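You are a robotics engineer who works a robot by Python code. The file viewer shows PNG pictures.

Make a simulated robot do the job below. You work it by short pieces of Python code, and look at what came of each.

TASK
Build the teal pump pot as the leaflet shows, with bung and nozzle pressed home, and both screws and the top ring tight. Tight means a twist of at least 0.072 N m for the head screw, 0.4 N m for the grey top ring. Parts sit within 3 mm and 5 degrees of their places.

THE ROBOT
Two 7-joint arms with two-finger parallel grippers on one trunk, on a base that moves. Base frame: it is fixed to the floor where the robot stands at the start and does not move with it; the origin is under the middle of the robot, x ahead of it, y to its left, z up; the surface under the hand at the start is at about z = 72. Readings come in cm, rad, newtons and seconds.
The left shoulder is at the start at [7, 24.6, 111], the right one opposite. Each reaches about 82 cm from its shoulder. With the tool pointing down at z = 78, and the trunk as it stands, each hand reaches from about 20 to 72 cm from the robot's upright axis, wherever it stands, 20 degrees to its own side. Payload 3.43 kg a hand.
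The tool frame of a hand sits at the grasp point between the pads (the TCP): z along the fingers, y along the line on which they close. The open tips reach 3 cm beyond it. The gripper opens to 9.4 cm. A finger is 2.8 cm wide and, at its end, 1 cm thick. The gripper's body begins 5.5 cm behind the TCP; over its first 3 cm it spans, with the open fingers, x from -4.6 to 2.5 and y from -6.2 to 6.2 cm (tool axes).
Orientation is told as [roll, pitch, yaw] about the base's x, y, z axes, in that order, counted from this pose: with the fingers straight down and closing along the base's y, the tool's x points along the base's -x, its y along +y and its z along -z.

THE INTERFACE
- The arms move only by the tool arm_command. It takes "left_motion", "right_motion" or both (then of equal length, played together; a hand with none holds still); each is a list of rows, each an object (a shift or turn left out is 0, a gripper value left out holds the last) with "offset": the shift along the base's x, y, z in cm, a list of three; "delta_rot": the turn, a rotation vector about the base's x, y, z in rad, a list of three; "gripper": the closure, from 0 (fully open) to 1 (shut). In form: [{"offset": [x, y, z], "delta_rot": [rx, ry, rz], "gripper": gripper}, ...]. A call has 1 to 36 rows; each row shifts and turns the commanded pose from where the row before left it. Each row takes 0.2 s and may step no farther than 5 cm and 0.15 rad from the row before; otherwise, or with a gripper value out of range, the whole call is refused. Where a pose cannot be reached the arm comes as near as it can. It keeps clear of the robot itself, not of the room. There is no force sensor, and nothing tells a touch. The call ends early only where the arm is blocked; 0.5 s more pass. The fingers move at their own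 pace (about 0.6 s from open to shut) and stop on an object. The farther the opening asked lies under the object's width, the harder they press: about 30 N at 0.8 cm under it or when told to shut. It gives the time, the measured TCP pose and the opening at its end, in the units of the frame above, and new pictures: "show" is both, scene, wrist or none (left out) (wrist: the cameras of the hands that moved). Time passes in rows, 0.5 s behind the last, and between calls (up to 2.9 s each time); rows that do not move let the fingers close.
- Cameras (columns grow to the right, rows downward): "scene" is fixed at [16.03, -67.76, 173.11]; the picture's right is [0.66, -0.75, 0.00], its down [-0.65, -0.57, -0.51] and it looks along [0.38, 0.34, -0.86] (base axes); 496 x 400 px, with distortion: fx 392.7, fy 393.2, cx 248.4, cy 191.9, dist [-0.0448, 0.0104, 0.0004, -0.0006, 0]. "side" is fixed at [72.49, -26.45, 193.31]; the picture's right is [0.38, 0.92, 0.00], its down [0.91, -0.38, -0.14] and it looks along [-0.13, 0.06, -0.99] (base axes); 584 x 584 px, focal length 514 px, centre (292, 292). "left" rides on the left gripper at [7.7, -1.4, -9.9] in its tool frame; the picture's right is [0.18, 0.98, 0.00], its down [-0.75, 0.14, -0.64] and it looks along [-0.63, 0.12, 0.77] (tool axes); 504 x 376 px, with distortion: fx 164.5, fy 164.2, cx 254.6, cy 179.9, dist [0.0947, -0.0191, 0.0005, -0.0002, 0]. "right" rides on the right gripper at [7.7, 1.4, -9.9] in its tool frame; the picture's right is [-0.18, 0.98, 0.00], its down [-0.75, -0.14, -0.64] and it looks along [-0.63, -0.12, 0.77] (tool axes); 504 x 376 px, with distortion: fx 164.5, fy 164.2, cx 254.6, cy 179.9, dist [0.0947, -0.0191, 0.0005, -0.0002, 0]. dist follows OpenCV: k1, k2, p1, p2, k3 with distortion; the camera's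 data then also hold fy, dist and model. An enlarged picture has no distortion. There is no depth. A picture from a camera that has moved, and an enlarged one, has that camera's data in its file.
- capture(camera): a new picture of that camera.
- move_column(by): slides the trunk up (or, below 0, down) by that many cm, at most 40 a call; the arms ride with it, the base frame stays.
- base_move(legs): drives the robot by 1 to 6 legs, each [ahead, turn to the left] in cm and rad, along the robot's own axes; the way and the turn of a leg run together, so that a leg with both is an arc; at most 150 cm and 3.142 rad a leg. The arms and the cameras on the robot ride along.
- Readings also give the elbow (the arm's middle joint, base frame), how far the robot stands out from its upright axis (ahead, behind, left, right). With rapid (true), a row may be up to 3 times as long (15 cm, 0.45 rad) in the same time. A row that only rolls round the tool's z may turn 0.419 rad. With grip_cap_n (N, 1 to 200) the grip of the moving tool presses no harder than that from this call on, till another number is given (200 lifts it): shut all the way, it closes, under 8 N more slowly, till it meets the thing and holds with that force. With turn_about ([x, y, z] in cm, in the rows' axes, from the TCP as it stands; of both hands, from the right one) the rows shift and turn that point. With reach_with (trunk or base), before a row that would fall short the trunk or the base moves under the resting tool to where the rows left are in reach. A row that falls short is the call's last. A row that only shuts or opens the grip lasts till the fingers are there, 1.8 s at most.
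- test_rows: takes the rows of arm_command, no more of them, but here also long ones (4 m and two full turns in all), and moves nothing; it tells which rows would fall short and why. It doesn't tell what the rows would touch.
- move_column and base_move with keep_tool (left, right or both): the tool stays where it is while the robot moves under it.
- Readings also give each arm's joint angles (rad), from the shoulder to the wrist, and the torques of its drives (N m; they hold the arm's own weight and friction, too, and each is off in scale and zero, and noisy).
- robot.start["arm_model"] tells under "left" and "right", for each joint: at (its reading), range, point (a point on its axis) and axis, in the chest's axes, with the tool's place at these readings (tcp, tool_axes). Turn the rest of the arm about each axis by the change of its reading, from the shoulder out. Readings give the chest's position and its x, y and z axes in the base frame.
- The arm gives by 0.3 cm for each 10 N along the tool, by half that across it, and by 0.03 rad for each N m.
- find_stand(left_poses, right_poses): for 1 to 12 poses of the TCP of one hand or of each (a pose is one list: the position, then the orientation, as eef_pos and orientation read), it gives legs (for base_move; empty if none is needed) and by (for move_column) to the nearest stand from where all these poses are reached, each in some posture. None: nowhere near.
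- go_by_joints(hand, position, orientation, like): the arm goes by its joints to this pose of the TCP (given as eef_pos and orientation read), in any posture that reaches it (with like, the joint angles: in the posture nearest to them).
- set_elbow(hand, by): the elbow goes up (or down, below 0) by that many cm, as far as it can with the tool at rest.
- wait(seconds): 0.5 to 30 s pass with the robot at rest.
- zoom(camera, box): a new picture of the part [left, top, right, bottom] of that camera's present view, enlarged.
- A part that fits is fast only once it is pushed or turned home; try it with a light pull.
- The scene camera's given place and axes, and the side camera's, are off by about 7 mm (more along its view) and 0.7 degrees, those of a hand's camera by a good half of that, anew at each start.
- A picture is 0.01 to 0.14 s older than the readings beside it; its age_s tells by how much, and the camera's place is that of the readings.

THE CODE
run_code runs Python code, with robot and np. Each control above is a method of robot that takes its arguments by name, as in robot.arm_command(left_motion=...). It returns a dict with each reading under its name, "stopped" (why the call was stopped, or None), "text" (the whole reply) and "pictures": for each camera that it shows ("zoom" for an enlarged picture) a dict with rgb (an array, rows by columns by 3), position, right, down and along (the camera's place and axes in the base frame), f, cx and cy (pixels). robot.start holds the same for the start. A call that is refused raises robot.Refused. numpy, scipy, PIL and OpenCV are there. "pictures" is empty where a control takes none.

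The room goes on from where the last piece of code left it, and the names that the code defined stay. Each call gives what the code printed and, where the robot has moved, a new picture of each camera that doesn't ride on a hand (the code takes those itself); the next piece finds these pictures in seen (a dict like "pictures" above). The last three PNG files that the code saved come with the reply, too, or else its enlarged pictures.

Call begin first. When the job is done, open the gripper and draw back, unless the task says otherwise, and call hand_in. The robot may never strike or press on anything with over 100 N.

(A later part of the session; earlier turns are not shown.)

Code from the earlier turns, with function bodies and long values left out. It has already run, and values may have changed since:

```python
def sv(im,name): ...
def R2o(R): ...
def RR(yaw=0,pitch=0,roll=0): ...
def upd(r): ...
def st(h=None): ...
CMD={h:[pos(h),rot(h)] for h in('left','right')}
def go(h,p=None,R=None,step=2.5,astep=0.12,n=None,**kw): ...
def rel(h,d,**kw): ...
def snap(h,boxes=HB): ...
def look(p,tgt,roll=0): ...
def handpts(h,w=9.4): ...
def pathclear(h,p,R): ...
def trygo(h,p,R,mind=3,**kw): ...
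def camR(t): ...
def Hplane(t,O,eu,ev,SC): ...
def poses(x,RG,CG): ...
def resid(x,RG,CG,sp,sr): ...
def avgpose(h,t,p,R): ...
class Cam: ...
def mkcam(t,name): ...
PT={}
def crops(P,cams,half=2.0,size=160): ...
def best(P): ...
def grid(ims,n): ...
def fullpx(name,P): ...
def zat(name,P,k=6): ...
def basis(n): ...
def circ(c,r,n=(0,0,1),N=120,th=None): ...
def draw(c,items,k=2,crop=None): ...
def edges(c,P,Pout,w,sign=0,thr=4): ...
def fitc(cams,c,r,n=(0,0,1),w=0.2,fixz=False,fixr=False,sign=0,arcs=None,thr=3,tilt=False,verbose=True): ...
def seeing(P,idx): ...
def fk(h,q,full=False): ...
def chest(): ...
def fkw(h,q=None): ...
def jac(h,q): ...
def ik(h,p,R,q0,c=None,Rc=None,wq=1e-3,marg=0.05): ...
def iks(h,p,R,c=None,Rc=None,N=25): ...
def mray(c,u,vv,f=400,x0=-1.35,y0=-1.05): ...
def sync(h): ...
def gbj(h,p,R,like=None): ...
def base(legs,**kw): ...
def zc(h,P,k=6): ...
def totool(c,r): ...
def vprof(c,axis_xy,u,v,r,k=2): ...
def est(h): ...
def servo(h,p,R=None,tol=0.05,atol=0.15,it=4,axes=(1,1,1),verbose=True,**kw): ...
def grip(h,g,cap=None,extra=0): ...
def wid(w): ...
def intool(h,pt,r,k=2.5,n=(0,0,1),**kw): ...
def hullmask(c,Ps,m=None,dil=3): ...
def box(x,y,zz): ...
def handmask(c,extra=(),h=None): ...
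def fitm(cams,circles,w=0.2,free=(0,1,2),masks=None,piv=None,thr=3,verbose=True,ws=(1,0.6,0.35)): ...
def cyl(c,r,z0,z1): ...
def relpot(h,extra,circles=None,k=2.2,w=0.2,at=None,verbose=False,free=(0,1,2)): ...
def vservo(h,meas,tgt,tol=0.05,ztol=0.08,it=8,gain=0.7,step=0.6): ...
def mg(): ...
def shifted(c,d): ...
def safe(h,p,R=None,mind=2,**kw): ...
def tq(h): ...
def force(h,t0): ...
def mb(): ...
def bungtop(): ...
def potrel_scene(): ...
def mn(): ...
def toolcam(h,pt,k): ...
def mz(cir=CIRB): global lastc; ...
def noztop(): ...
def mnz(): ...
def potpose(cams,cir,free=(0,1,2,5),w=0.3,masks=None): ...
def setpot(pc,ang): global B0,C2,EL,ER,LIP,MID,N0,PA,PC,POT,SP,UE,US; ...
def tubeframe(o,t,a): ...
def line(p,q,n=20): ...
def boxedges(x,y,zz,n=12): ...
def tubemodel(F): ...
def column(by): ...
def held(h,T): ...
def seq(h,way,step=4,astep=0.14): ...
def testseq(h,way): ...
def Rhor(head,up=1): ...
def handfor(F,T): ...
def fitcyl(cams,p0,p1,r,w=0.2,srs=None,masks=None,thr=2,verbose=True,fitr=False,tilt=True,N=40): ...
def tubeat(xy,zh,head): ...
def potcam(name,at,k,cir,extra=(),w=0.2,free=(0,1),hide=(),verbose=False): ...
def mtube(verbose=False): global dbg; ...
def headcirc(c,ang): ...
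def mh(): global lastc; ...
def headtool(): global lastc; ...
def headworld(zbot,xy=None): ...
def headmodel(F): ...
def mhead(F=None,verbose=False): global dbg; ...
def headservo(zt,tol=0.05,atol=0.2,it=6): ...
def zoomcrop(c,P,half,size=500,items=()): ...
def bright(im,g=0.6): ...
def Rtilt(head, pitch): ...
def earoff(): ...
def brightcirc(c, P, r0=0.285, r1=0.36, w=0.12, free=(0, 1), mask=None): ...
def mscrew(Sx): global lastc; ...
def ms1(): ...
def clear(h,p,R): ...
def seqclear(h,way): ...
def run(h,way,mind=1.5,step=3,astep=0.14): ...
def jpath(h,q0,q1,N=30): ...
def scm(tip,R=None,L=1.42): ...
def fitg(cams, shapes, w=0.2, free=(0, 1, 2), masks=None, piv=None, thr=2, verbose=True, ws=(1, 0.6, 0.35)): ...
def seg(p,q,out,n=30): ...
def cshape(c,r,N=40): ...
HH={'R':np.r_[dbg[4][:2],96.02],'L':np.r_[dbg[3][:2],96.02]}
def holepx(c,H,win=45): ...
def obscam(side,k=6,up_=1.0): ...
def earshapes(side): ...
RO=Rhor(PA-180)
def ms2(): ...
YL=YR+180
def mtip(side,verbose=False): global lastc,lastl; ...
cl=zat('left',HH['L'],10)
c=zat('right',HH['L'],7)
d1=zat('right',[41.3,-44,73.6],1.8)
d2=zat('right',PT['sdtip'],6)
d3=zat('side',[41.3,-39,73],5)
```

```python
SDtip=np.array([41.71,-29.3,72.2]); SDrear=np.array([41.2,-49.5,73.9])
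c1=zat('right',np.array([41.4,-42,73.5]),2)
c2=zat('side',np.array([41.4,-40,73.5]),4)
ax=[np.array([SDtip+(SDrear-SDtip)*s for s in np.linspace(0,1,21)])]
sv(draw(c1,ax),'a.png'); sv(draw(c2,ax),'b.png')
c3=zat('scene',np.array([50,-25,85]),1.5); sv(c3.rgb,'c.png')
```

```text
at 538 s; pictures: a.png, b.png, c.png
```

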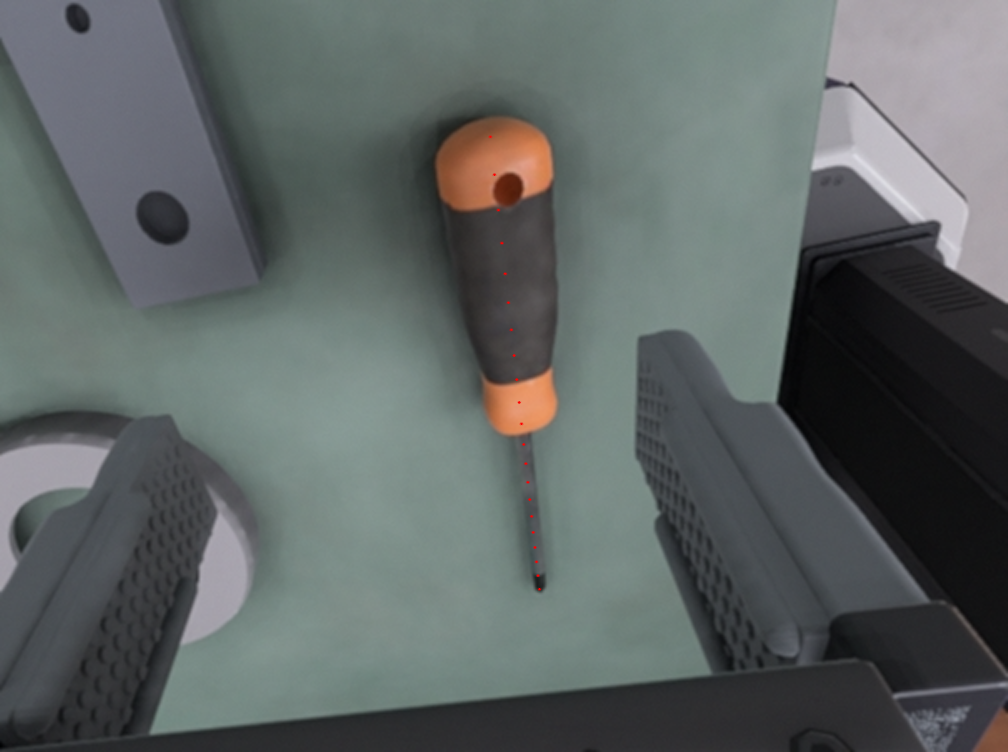

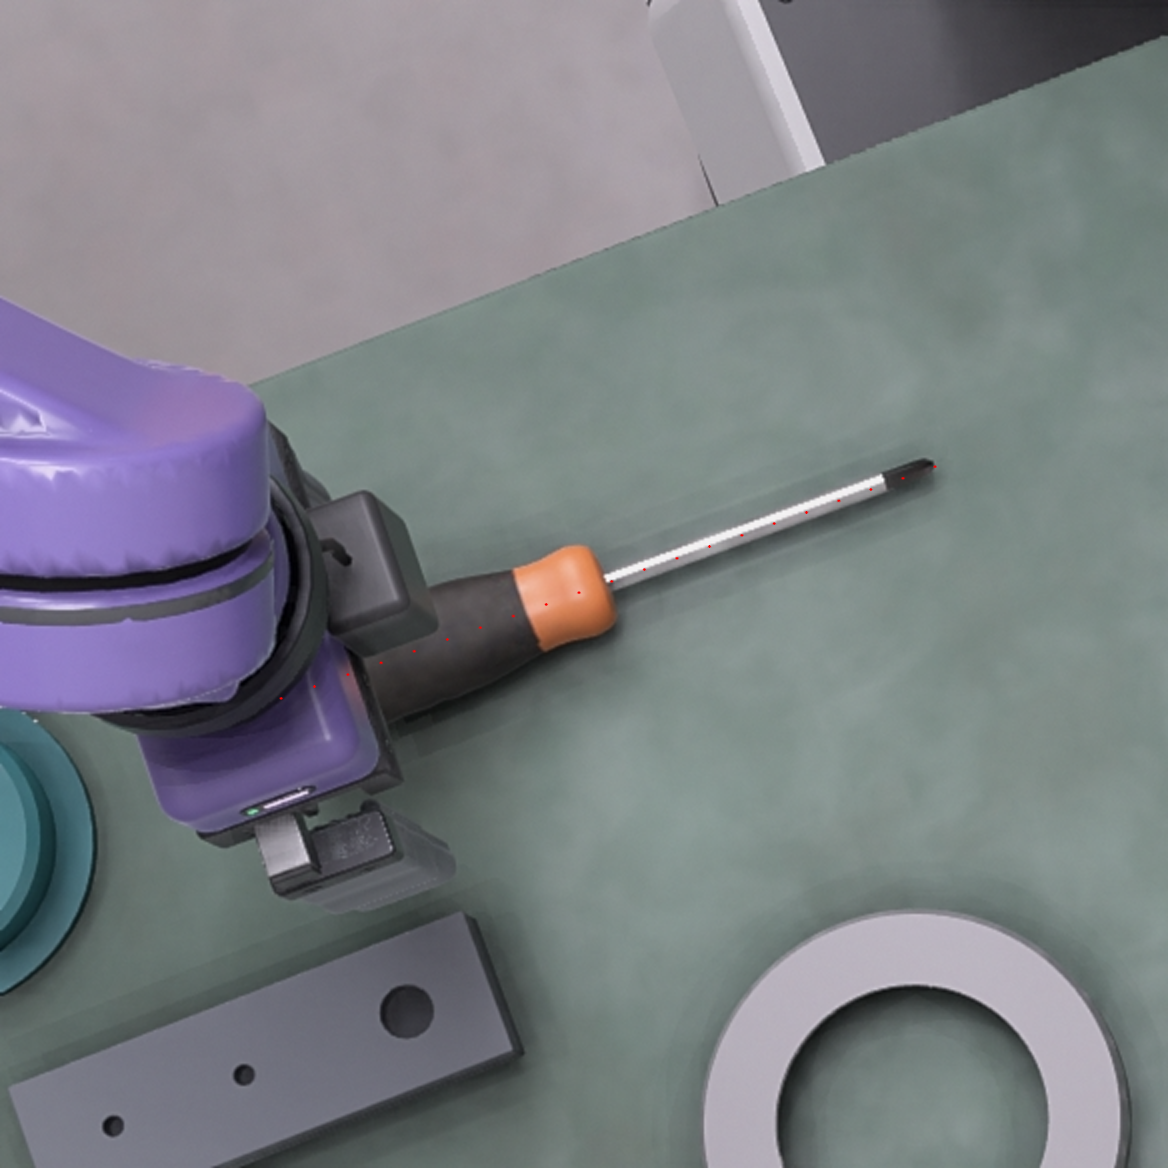

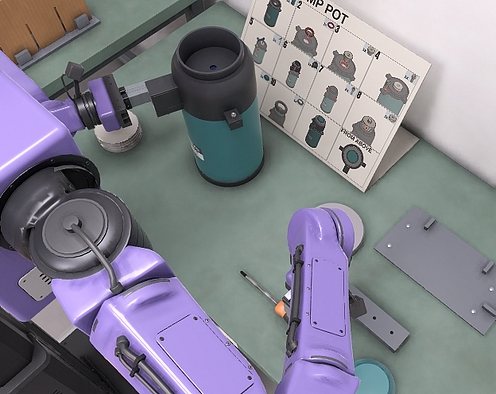

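```python
am=robot.start['arm_model']['right']; print(am if len(str(am))<2500 else str(am)[:2500])
print(chest())
```

```text
{'at': [2.40157, 1.65335, 1.28072, 2.14222, -0.048, -2.83005, 1.82841], 'range': [[-1.15192, 2.96706], [-0.40143, 2.56563], [-2.56563, 2.56563], [0.03491, 2.51327], [-2.86234, 2.86234], [-2.86234, 2.86234], [-3.00197, 3.00197]], 'point': [[6.99, -17.69, 0.01], [6.99, -24.61, 0.01], [6.51, -33.26, -0.52], [7.91, -53.7, -0.23], [17.17, -51.25, 5.41], [34.21, -40.5, 15.96], [34.22, -40.51, 10.46]], 'axis': [[0.0, -1.0, 0.0002], [0.7385, -0.0001, -0.6742], [-0.0556, -0.9966, -0.0607], [-0.5155, -0.0234, 0.8566], [0.7493, 0.4726, 0.4639], [0.8379, 0.2201, -0.4995], [0.0011, -0.0011, -1.0]], 'slides': [False, False, False, False, False, False, False], 'tcp': [34.23, -40.52, -3.04], 'tool_axes': [[-1.0, -0.0001, -0.0011], [-0.0001, 1.0, -0.0011], [0.0011, -0.0011, -1.0]]}
(array([ 14.54, -10.22, 120.56]), array([[ 1., -0., -0.],
       [ 0.,  1., -0.],
       [ 0.,  0.,  1.]]))
at 538 s; pictures: none, as the robot has not moved
```

```python
np.set_printoptions(precision=2,suppress=True)
c0,Rc0=chest()
for dz in (0,5):
  for nm,P in (('R',HH['R']),('L',HH['L'])):
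    p=np.array([P[0],P[1],115.])
    q,e=ik('right',p,RR(150),np.array([1.64,1.75,0.94,2.0,-1.6,-1.41,-0.44]),c0+[0,0,dz],Rc0); print(dz,nm,q,round(e,3))
    o=iks('right',p,RR(150),c0+[0,0,dz],Rc0,N=15)
    for a in o[:3]: print('    ',round(a[0],2),a[1],a[2])
np.set_printoptions(precision=3,suppress=True)
```

```text
0 R [ 2.1   0.58  1.41  1.92 -0.51 -1.89 -0.71] 0.0
     0.59 [ 1.83  0.59  1.69  1.92 -0.52 -2.16 -0.49] [ 46.33 -48.4  127.51]
     0.59 [1.79 0.58 1.74 1.92 1.06 2.21 1.12] [ 46.64 -48.29 126.56]
     0.59 [2.07 0.59 1.45 1.92 1.39 1.92 1.22] [ 44.36 -48.41 132.47]
0 L [ 2.07 -0.04  1.33  1.2  -0.42 -1.85 -0.86] 0.0
     0.38 [ 1.92 -0.02  1.53  1.2  -0.55 -2.03 -0.71] [ 48.74 -31.23 130.27]
     0.38 [ 1.85 -0.02  1.62  1.2  -0.6  -2.11 -0.64] [ 49.25 -31.22 128.68]
     0.38 [ 1.94 -0.02  1.5   1.2   1.28  2.    1.09] [ 48.52 -31.2  130.86]
5 R [ 2.03  0.59  1.36  1.98 -0.66 -1.77 -0.74] 0.0
     0.53 [ 1.95  0.6   1.44  1.98 -0.67 -1.85 -0.68] [ 45.42 -48.78 134.6 ]
     0.53 [1.85 0.61 1.54 1.98 1.19 1.95 1.26] [ 46.06 -48.95 132.38]
     0.53 [2.1  0.57 1.28 1.98 1.47 1.7  1.32] [ 44.26 -48.17 137.92]
5 L [ 1.98 -0.03  1.31  1.27 -0.55 -1.75 -0.86] 0.0
     0.4 [ 1.74 -0.    1.61  1.27  1.04  2.04  1.12] [ 50.05 -31.83 130.58]
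     0.39 [ 1.88 -0.01  1.44  1.27  1.3   1.87  1.18] [ 49.23 -31.68 133.93]
     0.39 [ 1.9  -0.01  1.42  1.27  1.34  1.85  1.18] [ 49.06 -31.6  134.45]
at 538 s; pictures: none, as the robot has not moved
```

```python
for HP in ([48.5,-23.5],[50,-25],[47,-22]):
  for hd in (-45,-55,-65):
    way=[([44,9,88],RO),([40,0,88],RO),([HP[0]-8*np.cos(np.radians(hd)),HP[1]-8*np.sin(np.radians(hd)),86],Rhor(hd)),([HP[0],HP[1],86],Rhor(hd))]
    print(HP,hd,seqclear('left',way),testseq('left',way)[:150])
run('right',[([41.35,-44.6,81],RR(88.55))])
c1=zat('right',np.array([41.4,-42,73.5]),2)
sv(draw(c1,ax),'a.png')
st('right')
```

```text
[48.5, -23.5] -45 {'pot': 4.0, 'leaf': 21.9, 'table': 9.0, 'wall': 35.6} every row is in reach
[48.5, -23.5] -55 {'pot': 3.7, 'leaf': 21.9, 'table': 9.0, 'wall': 35.6} every row is in reach
[48.5, -23.5] -65 {'pot': 2.3, 'leaf': 21.3, 'table': 9.0, 'wall': 35.6} every row is in reach
[50, -25] -45 {'pot': 4.0, 'leaf': 21.9, 'table': 9.0, 'wall': 35.6} every row is in reach
[50, -25] -55 {'pot': 3.3, 'leaf': 21.2, 'table': 9.0, 'wall': 35.6} every row is in reach
[50, -25] -65 {'pot': 1.6, 'leaf': 20.0, 'table': 9.0, 'wall': 35.6} every row is in reach
[47, -22] -45 {'pot': 4.0, 'leaf': 21.9, 'table': 9.0, 'wall': 35.6} every row is in reach
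[47, -22] -55 {'pot': 4.0, 'leaf': 21.9, 'table': 9.0, 'wall': 35.6} every row is in reach
[47, -22] -65 {'pot': 3.1, 'leaf': 21.9, 'table': 9.0, 'wall': 35.6} every row is in reach
{'pot': 23.5, 'leaf': 24.5, 'table': 6.0, 'wall': 40.6} every row is in reach
right [ 41.23 -44.84  80.98] [-0.11 -0.23 88.46] w 9.39 q [ 1.557  1.679  0.798  2.337 -1.843 -1.211 -0.38 ] tq [ 3.13  0.62  4.85  3.21 -0.08  0.09 -0.05] elb [20.63, -63.78, 118.52]
at 539 s; pictures: scene, side, a.png
```

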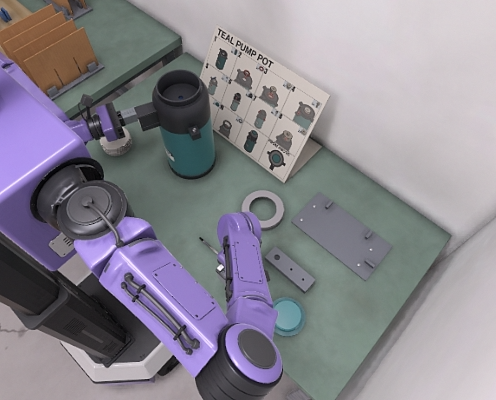

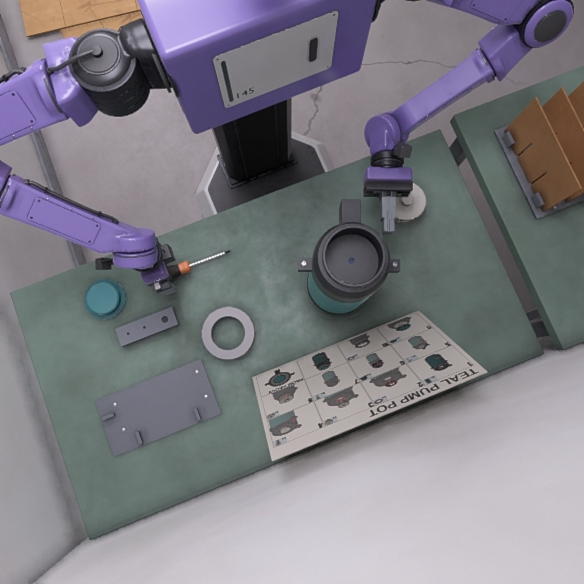

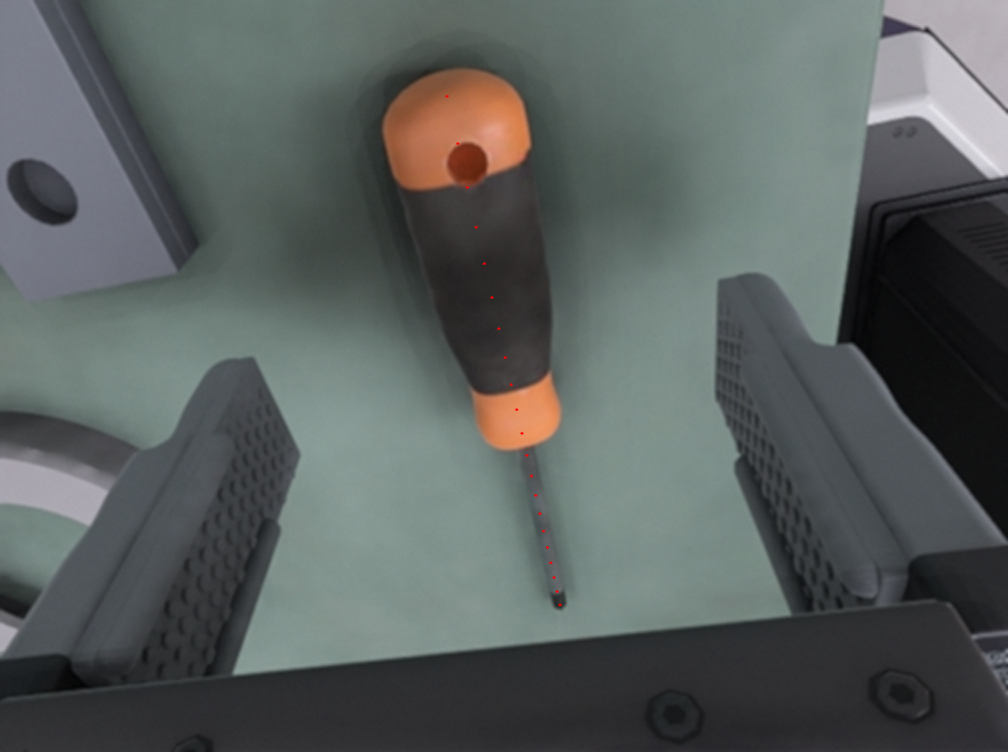

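```python
from scipy.ndimage import map_coordinates, gaussian_filter
def profile(c,p0,p1,ss,rmax=2.3):
    d=(p1-p0)/np.linalg.norm(p1-p0); img=c.rgb.astype(float); out=[]
    gm=gaussian_filter(img[...,1]-0.5*(img[...,0]+img[...,2]),0.7)
    for s in ss:
        q=p0+d*s; v=c.C-q; v-=d*(v@d); L=np.linalg.norm(v); v/=L; rr=[]
        for sg in(1,-1):
            rs=np.arange(0.1,rmax,0.01); P=q+rs[:,None]*(v*rs[:,None]/L+sg*np.cross(d,v)*np.sqrt(1-(rs[:,None]/L)**2))
            U=c.proj(P); g=map_coordinates(gm,[U[:,1],U[:,0]],order=1,mode='nearest'); th=0.5*np.median(g[-20:])
            i=np.where(g<th)[0]; rr.append(rs[i[-1]] if len(i) else np.nan)
        out.append((s,np.mean(rr),(rr[0]-rr[1])/2))
    return np.array(out)
pr=profile(c1,SDtip,SDrear,np.arange(0.5,22,0.5)); print(pr)
```

```text
[[ 0.5    0.295  0.005]
 [ 1.     0.3   -0.03 ]
 [ 1.5    0.25   0.03 ]
 [ 2.     0.275  0.055]
 [ 2.5    0.27   0.05 ]
 [ 3.     0.29   0.05 ]
 [ 3.5    0.305  0.025]
 [ 4.     0.3    0.02 ]
 [ 4.5    0.285  0.045]
 [ 5.     0.27   0.06 ]
 [ 5.5    0.265  0.035]
 [ 6.     0.265  0.015]
 [ 6.5    0.245  0.045]
 [ 7.     0.275  0.045]
 [ 7.5    0.28   0.05 ]
 [ 8.     0.295 -0.015]
 [ 8.5    0.305  0.025]
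 [ 9.     0.31   0.   ]
 [ 9.5    0.775 -0.055]
 [10.     1.2    0.02 ]
 [10.5    1.36   0.03 ]
 [11.     1.425  0.025]
 [11.5    1.395  0.015]
 [12.     1.355  0.015]
 [12.5    1.32  -0.02 ]
 [13.     1.35   0.01 ]
 [13.5    1.43   0.01 ]
 [14.     1.49   0.01 ]
 [14.5    1.555 -0.005]
 [15.     1.58   0.01 ]
 [15.5    1.635 -0.015]
 [16.     1.64  -0.03 ]
 [16.5    1.64   0.   ]
 [17.     1.615  0.015]
 [17.5    1.67  -0.01 ]
 [18.     1.6    0.04 ]
 [18.5    1.64  -0.01 ]
 [19.     1.745 -0.005]
 [19.5    1.72   0.01 ]
 [20.     1.62   0.   ]
 [20.5    1.235 -0.055]
 [21.       nan    nan]
 [21.5      nan    nan]]
at 539 s; pictures: none, as the robot has not moved
```

```python
dS=(SDtip-SDrear)/np.linalg.norm(SDtip-SDrear)
xx=-dS; yy=np.cross([0,0,-1.],xx); yy/=np.linalg.norm(yy); zz=np.cross(xx,yy); RPICK=np.array([xx,yy,zz]).T
print(RPICK,np.degrees(R2o(RPICK)))
GP=SDtip-dS*16.5; PPICK=GP-zz*1.9; print(GP,PPICK)
grip('right',wid(6.0))
go('right',PPICK+[0,0,3],RPICK); servo('right',PPICK+[0,0,3],RPICK,tol=0.08,atol=0.4,it=2)
rel('right',[0,0,-3],step=1); servo('right',PPICK,RPICK,tol=0.08,atol=0.4,it=2)
c=zat('right',GP,2); sv(draw(c,ax),'a.png')
print(grip('right',1,cap=30)); PICKHP,PICKHR=est('right'); print(PICKHP)
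rel('right',[0,0,1],step=0.5); rel('right',[0,0,7],step=2)
st('right')
c=zat('right',GP+[0,3,8],1.5); sv(draw(c,[ax[0]+[0,0,8]]),'b.png')
```

```text
[[-0.025 -1.    -0.002]
 [-0.996  0.025 -0.084]
 [ 0.084  0.    -0.996]] [ 0.     4.809 88.554]
[ 41.295 -45.737  73.583] [ 41.299 -45.577  75.477]
servo 2 at [ 41.294 -45.616  78.554] err [ 0.005  0.039 -0.077] [ 0.093 -0.284 -0.191] cmd- [-0.053  0.191  0.007]
servo 2 at [ 41.375 -45.637  75.472] err [-0.076  0.06   0.004] [-0.227  0.054  0.233] cmd- [-0.091  0.194  0.05 ]
3.28
[ 41.385 -45.642  75.477]
right [ 41.34 -45.68  83.45] [-0.11  4.64 88.46] w 3.28 q [ 1.581  1.738  0.852  2.412 -1.803 -1.398 -0.312] tq [ 3.9  -0.03  5.59  3.21  0.02 -0.1  -0.01] elb [19.02, -63.91, 118.48]
at 549 s; pictures: scene, side, a.png, b.png
```

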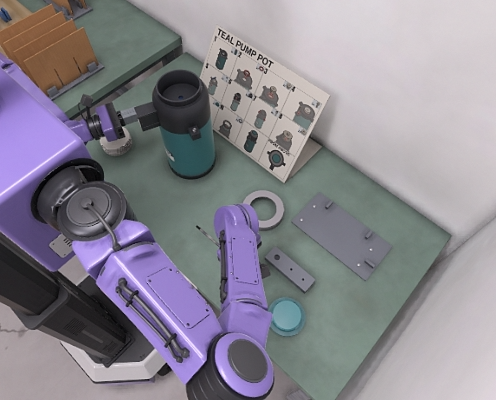

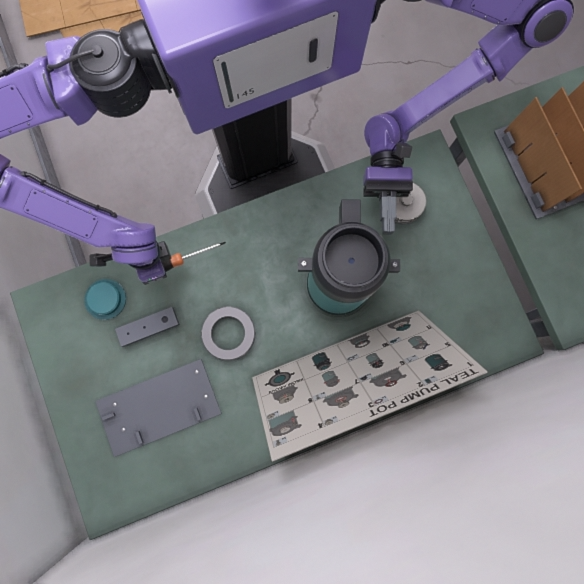

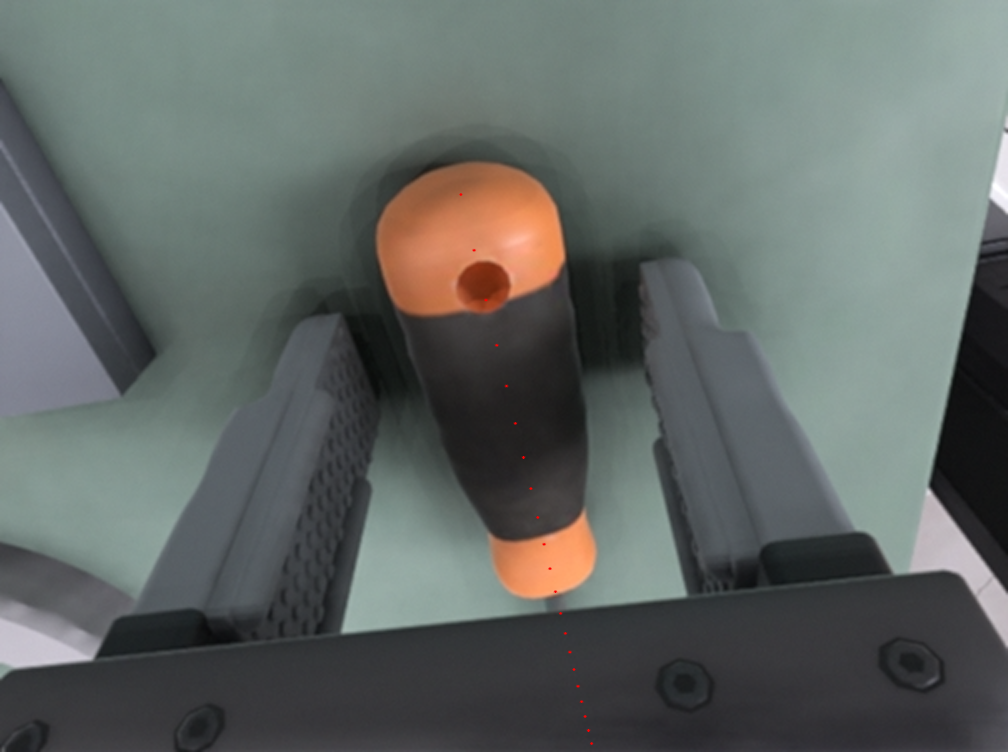

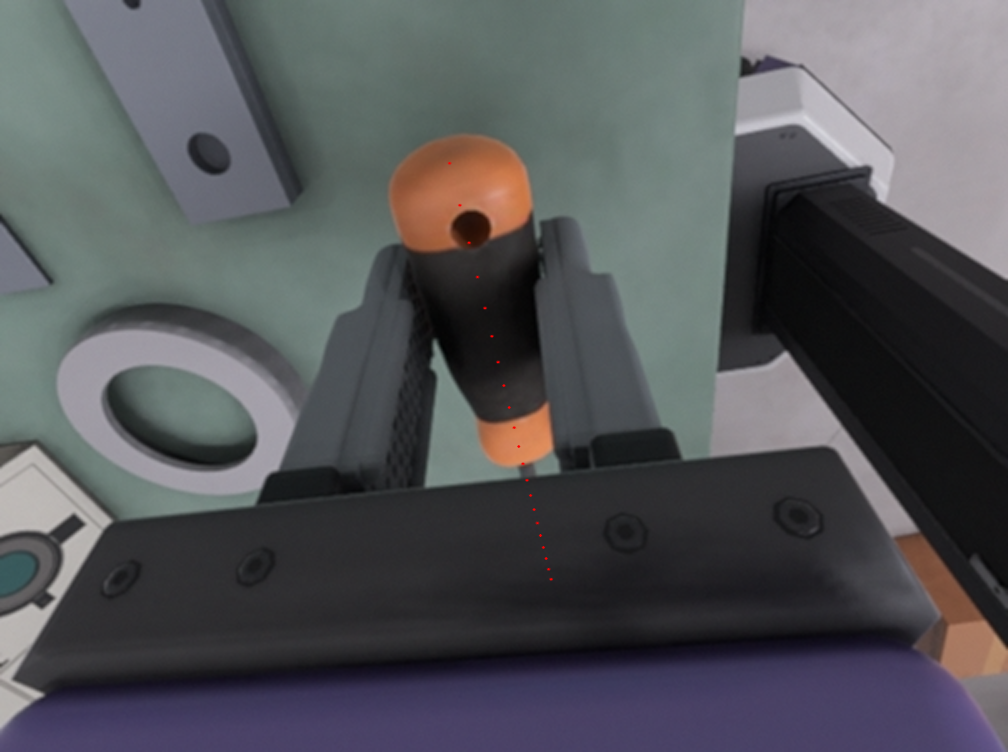

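```python
EXTRA={'right':None,'left':None}
_handpts0=handpts
def handpts(h,w=9.4):
    P=_handpts0(h,w)
    return P if EXTRA[h] is None else np.vstack([P,EXTRA[h]])
EXTRA['right']=line([-16.5,0,1.9],[4.1,0,1.9],12)
HP=np.array([49.,-25.])
RH=Rhor(75)
PRH=np.array([HP[0],HP[1],94.])-RH[:,2]*1.9
way=[([44,-48,95],RR(88.55)),([56,-49,106],RR(0)),([56,-49,106],RR(-100)),([52,-36,104],RH),(PRH,RH)]
run('right',way)
st('right')
```

```text
{'pot': 7.5, 'leaf': 18.5, 'table': 5.5, 'wall': 18.5} every row is in reach
right [ 48.59 -26.96  93.8 ] [-77.58  89.73 177.5 ] w 3.28 q [ 1.82   1.304  0.356  2.117  0.888 -1.011  0.518] tq [ 7.5  -1.95  4.98  3.03  0.15 -0.8   0.02] elb [30.83, -62.65, 119.63]
at 560 s; pictures: scene, side
```

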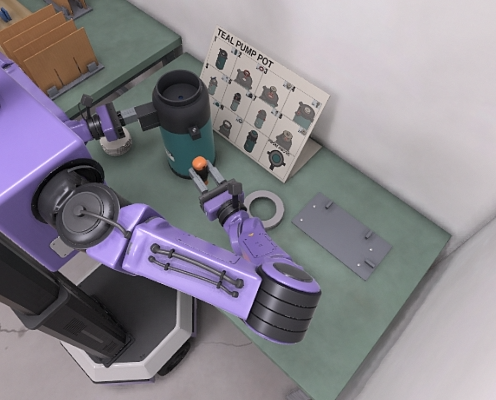

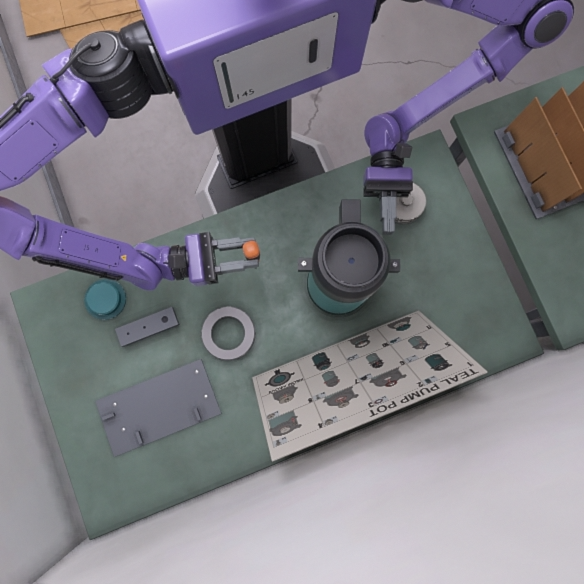

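```python
HDL=-50; RLH=Rhor(HDL); uL=RLH[:,2]
PLpre=np.array([HP[0],HP[1],85.3])-uL*7
way=[([44,9,88],RO),([40,0,88],RO),(PLpre,RLH)]
run('left',way)
grip('left',wid(4.5))
st('left')
hp,hR=est('right'); TIP=hp+hR@[-16.5,0,1.9]; REAR=hp+hR@[4.1,0,1.9]; print(TIP,REAR)
cl=zat('left',(TIP+REAR)/2,1.5); sv(draw(cl,[line(TIP,REAR,21)]),'a.png')
cs=zat('scene',(TIP+REAR)/2,4); sv(draw(cs,[line(TIP,REAR,21)]),'b.png')
```

```text
{'pot': 4.0, 'leaf': 21.9, 'table': 8.3, 'wall': 35.6} every row is in reach
left [ 44.43 -19.61  85.11] [-56.21  89.78  73.97] w 4.5 q [ 0.731  0.454  1.119  1.888  2.171 -1.182 -0.829] tq [ 5.62 -2.84  4.58  5.64 -0.87 -0.34  0.01] elb [38.78, 24.75, 99.37]
[ 48.887 -25.212  77.274] [ 48.999 -25.21   97.874]
at 565 s; pictures: scene, side, a.png, b.png
```

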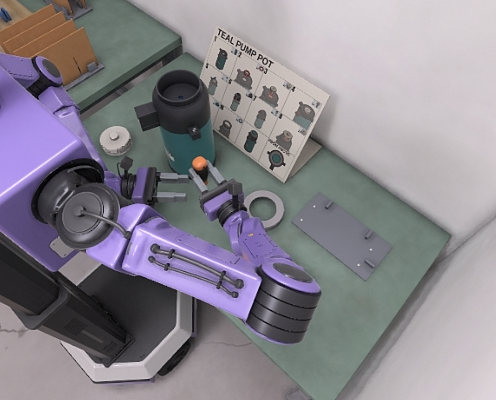

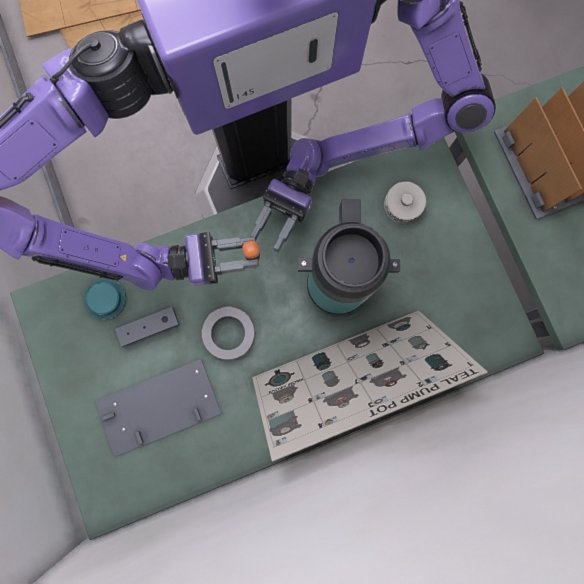

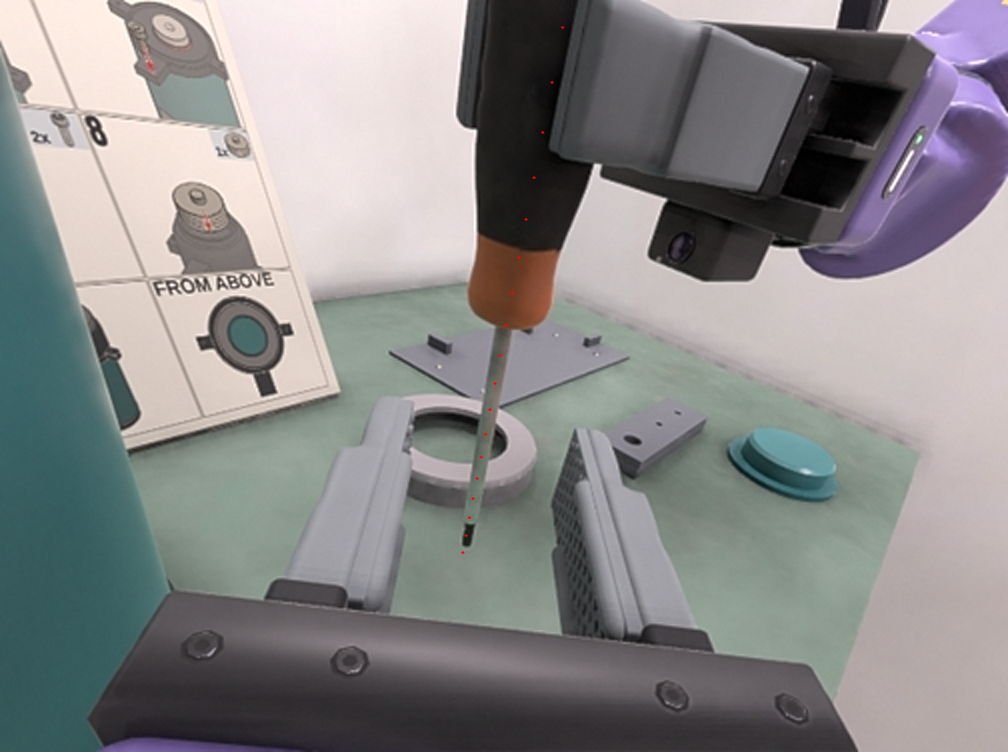

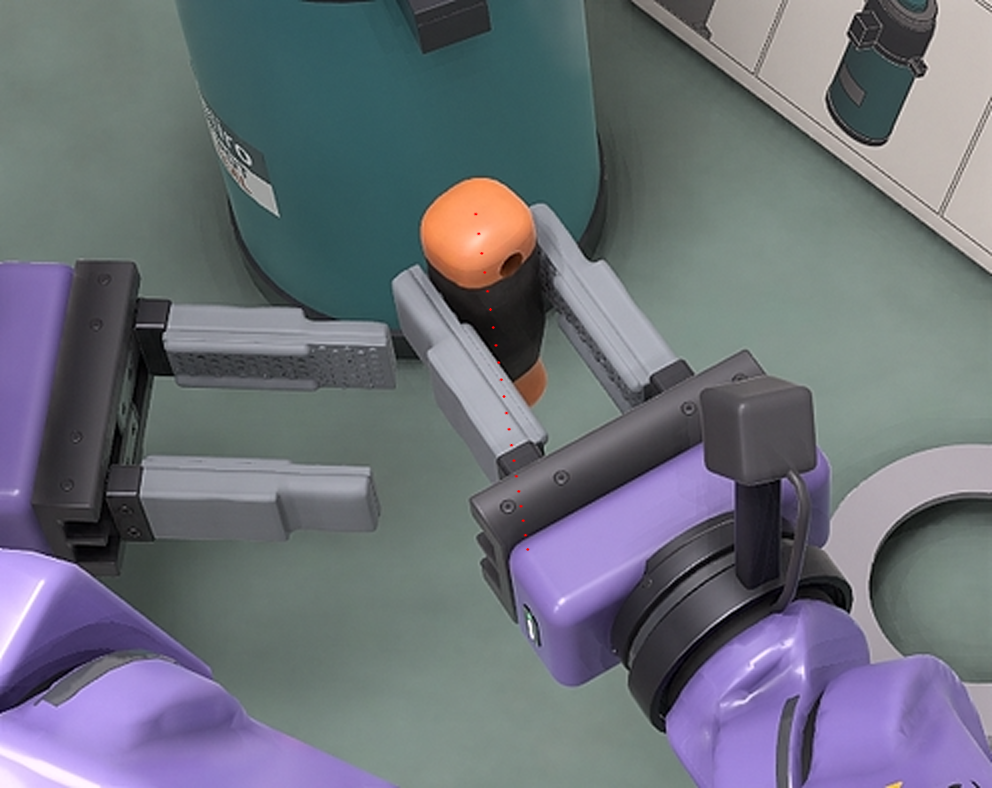

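```python
dT=(REAR-TIP)/np.linalg.norm(REAR-TIP)
q0,q1,r=fitcyl([cl],TIP+dT*2.0,TIP+dT*9.3,0.27,w=0.3,fitr=True)
SP=q0+(q1-q0)*(85.3-q0[2])/(q1[2]-q0[2]); print(SP)
go('left',SP-uL*1.2,RLH,step=1.5); servo('left',SP-uL*1.2,RLH,tol=0.1,atol=0.4,it=2)
cl=zat('left',SP,2.5)
q0,q1,r=fitcyl([cl],q0,q1,0.27,w=0.3,fitr=True)
print('in left tool',cl.hR.T@(q0-cl.hp),cl.hR.T@(q1-cl.hp))
sv(draw(cl,[line(q0,q1,11)]),'a.png')
cs=zat('scene',SP+[0,0,3],5); sv(draw(cs,[line(TIP,REAR,21)]),'b.png')
```

```text
cyl [ 48.39  -24.591  79.277] [ 49.435 -25.843  86.571] r 0.302 n [34, 35] med 0.19
[ 49.253 -25.624  85.3  ]
servo 2 at [ 48.46  -24.719  85.354] err [ 0.022  0.014 -0.054] [0.147 0.289 0.011] cmd- [ 0.031 -0.102 -0.047]
cyl [ 49.423 -26.015  78.884] [ 48.448 -24.35   86.969] r 0.286 n [33, 35] med 0.31
in left tool [-6.478  0.109  1.578] [ 1.615 -0.231 -0.282]
at 567 s; pictures: scene, side, a.png, b.png
```

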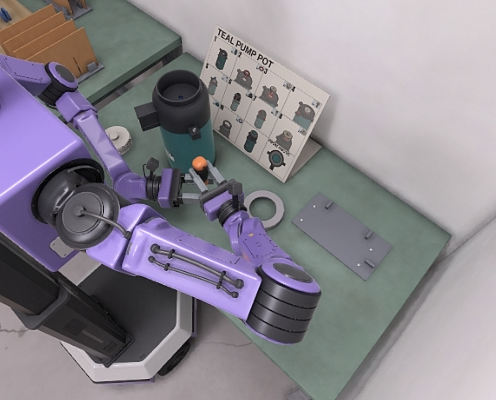

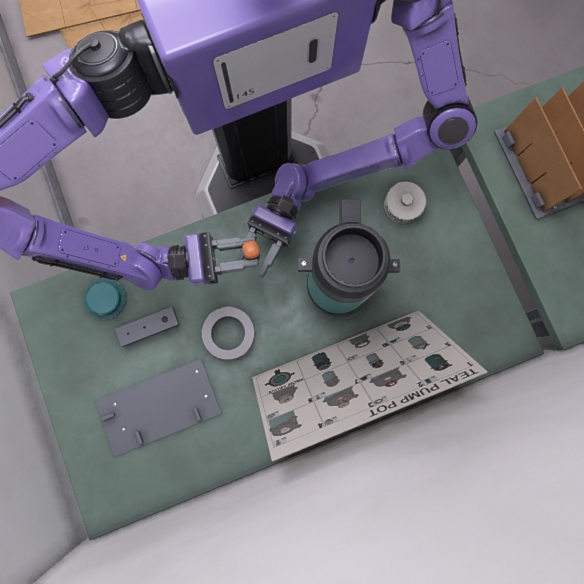

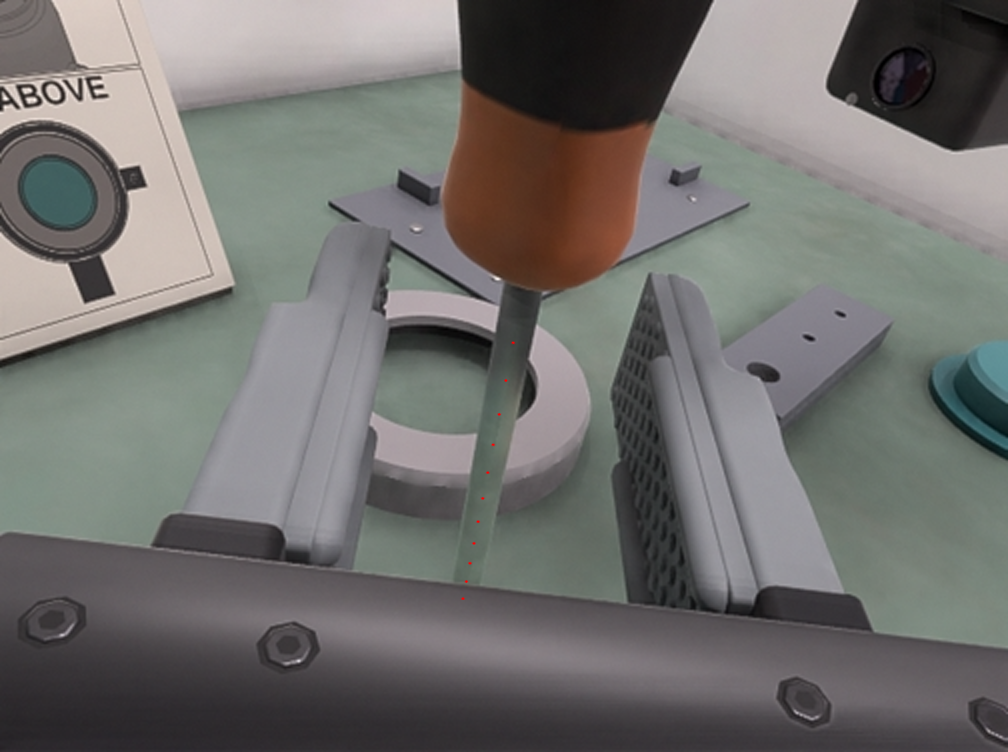

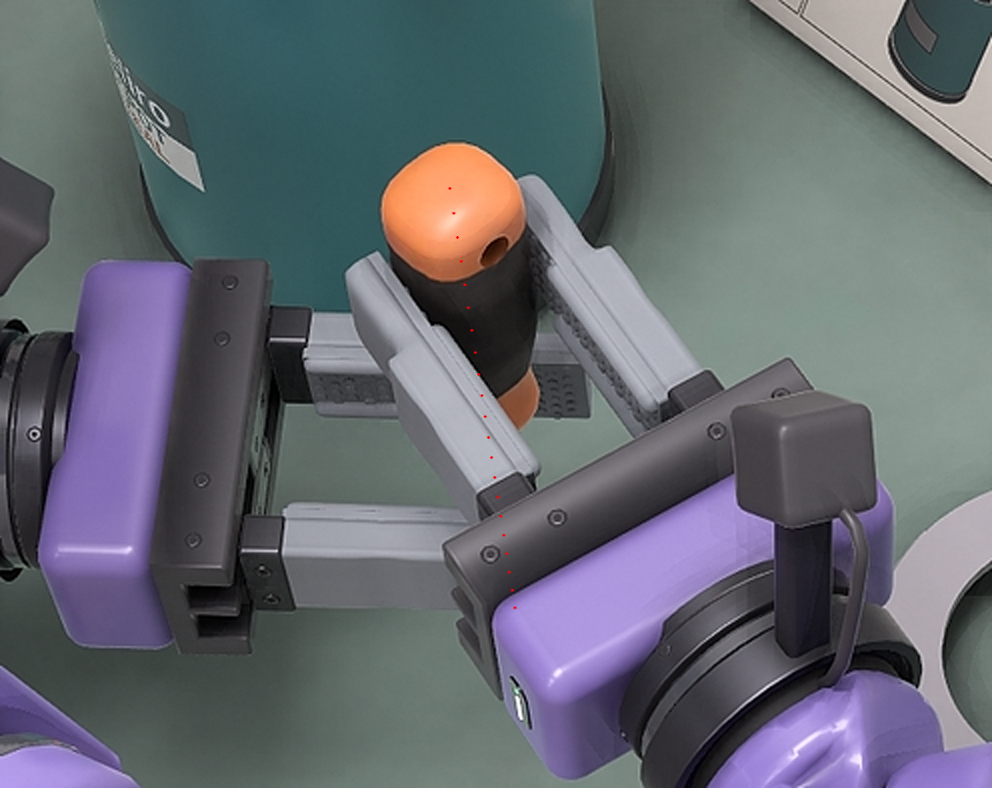

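```python
hp,hR=est('left')
tg=hp+hR@[-0.45,-0.1,-0.1]
servo('left',tg,RLH,tol=0.07,atol=0.4,it=3)
t0r=tq('right').copy(); t0l=tq('left').copy()
print(grip('left',wid(1.5)))
cl=zat('left',SP,3); sv(draw(cl,[line(TIP,REAR,21)]),'a.png')
print(grip('left',1,cap=40))
upd(robot.wait(seconds=0.5))
print('F',force('right',t0r),force('left',t0l))
st('left');st('right')
cl=zat('left',SP,3); sv(draw(cl,[line(TIP,REAR,21)]),'b.png')
```

```text
servo 1 at [ 48.447 -24.603  84.874] err [0.028 0.024 0.03 ] [-0.245  0.058 -0.088] cmd- [ 0.058 -0.078 -0.017]
1.51
0.46
F [-2.129 -2.453  0.401] [ 1.674 -1.034 -0.348]
left [ 48.42 -24.58  84.81] [  60.22   89.55 -169.65] w 0.46 q [ 0.749  0.293  1.194  1.71   2.231 -1.094 -0.827] tq [ 7.03 -4.63  4.71  5.39 -1.07 -0.26 -0.32] elb [40.05, 20.27, 98.86]
right [ 48.63 -27.14  93.88] [-153.44   89.78  101.76] w 3.27 q [ 1.817  1.306  0.358  2.114  0.888 -1.018  0.518] tq [ 7.5  -2.39  5.62  2.87  0.41 -0.69  0.07] elb [30.61, -62.62, 119.65]
at 571 s; pictures: scene, side, a.png, b.png
```

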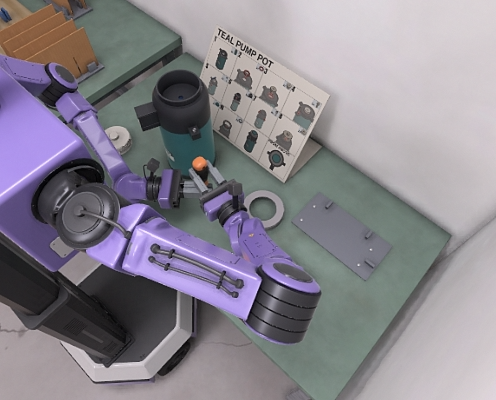

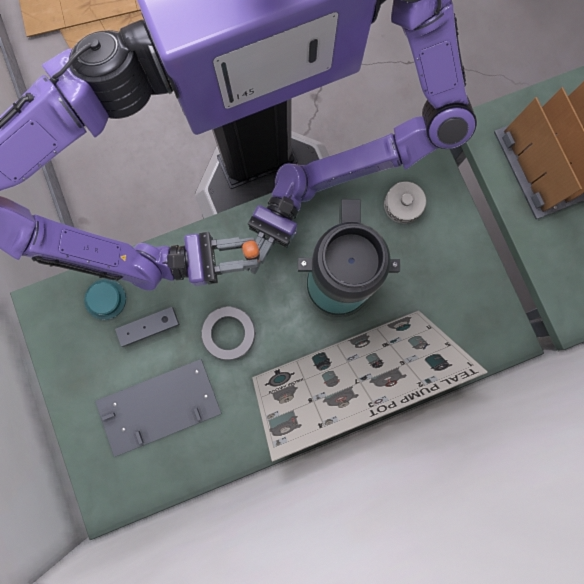

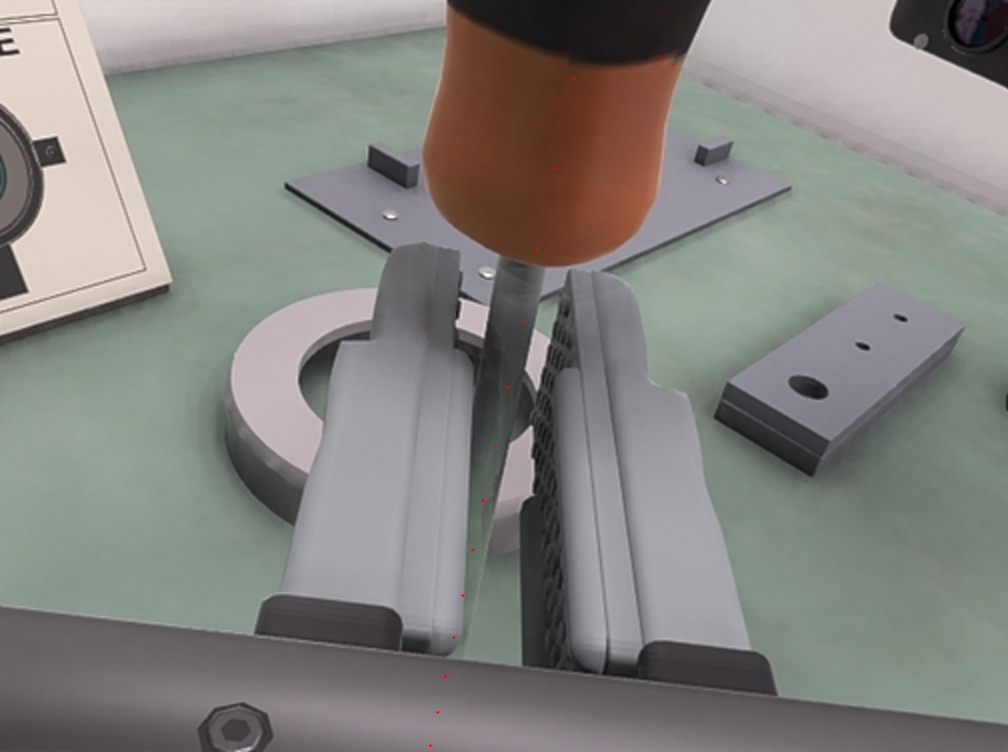

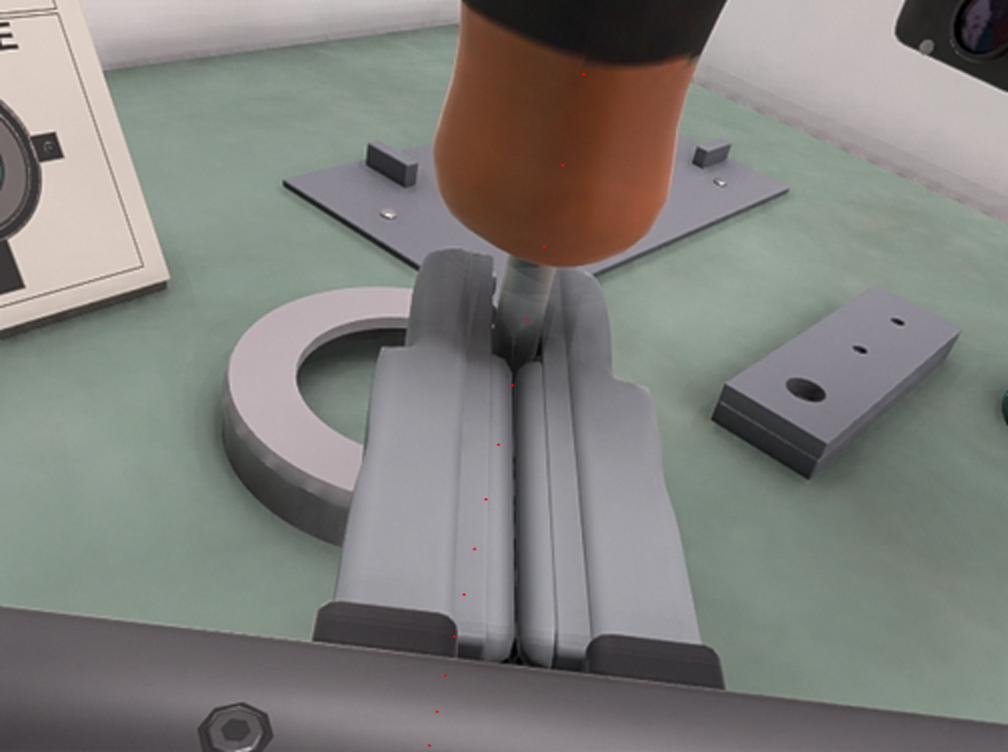

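```python
HO_R=(CMD['right'][0].copy(),CMD['right'][1].copy()); HO_L=(CMD['left'][0].copy(),CMD['left'][1].copy())
print(grip('right',wid(4.2)))
print(grip('right',wid(6.5)))
EXTRA['right']=None
cl=zat('left',SP+[0,0,5],1.5); sv(draw(cl,[line(TIP,REAR,21)]),'a.png')
rel('right',-RH[:,2]*8,step=2)
cr=zat('right',SP+[0,0,4],1.3); sv(draw(cr,[line(TIP,REAR,21)]),'b.png')
cs=zat('scene',SP+[0,0,3],5); sv(draw(cs,[line(TIP,REAR,21)]),'c.png')
st('left')
```

```text
4.18
6.47
left [ 48.4  -24.59  84.84] [-34.78  89.61  95.11] w 0.46 q [ 0.752  0.293  1.196  1.717  2.239 -1.096 -0.845] tq [ 7.06 -4.65  5.63  5.41 -0.98 -0.44  0.01] elb [40.17, 20.28, 98.46]
at 574 s; pictures: scene, side, a.png, b.png, c.png
```

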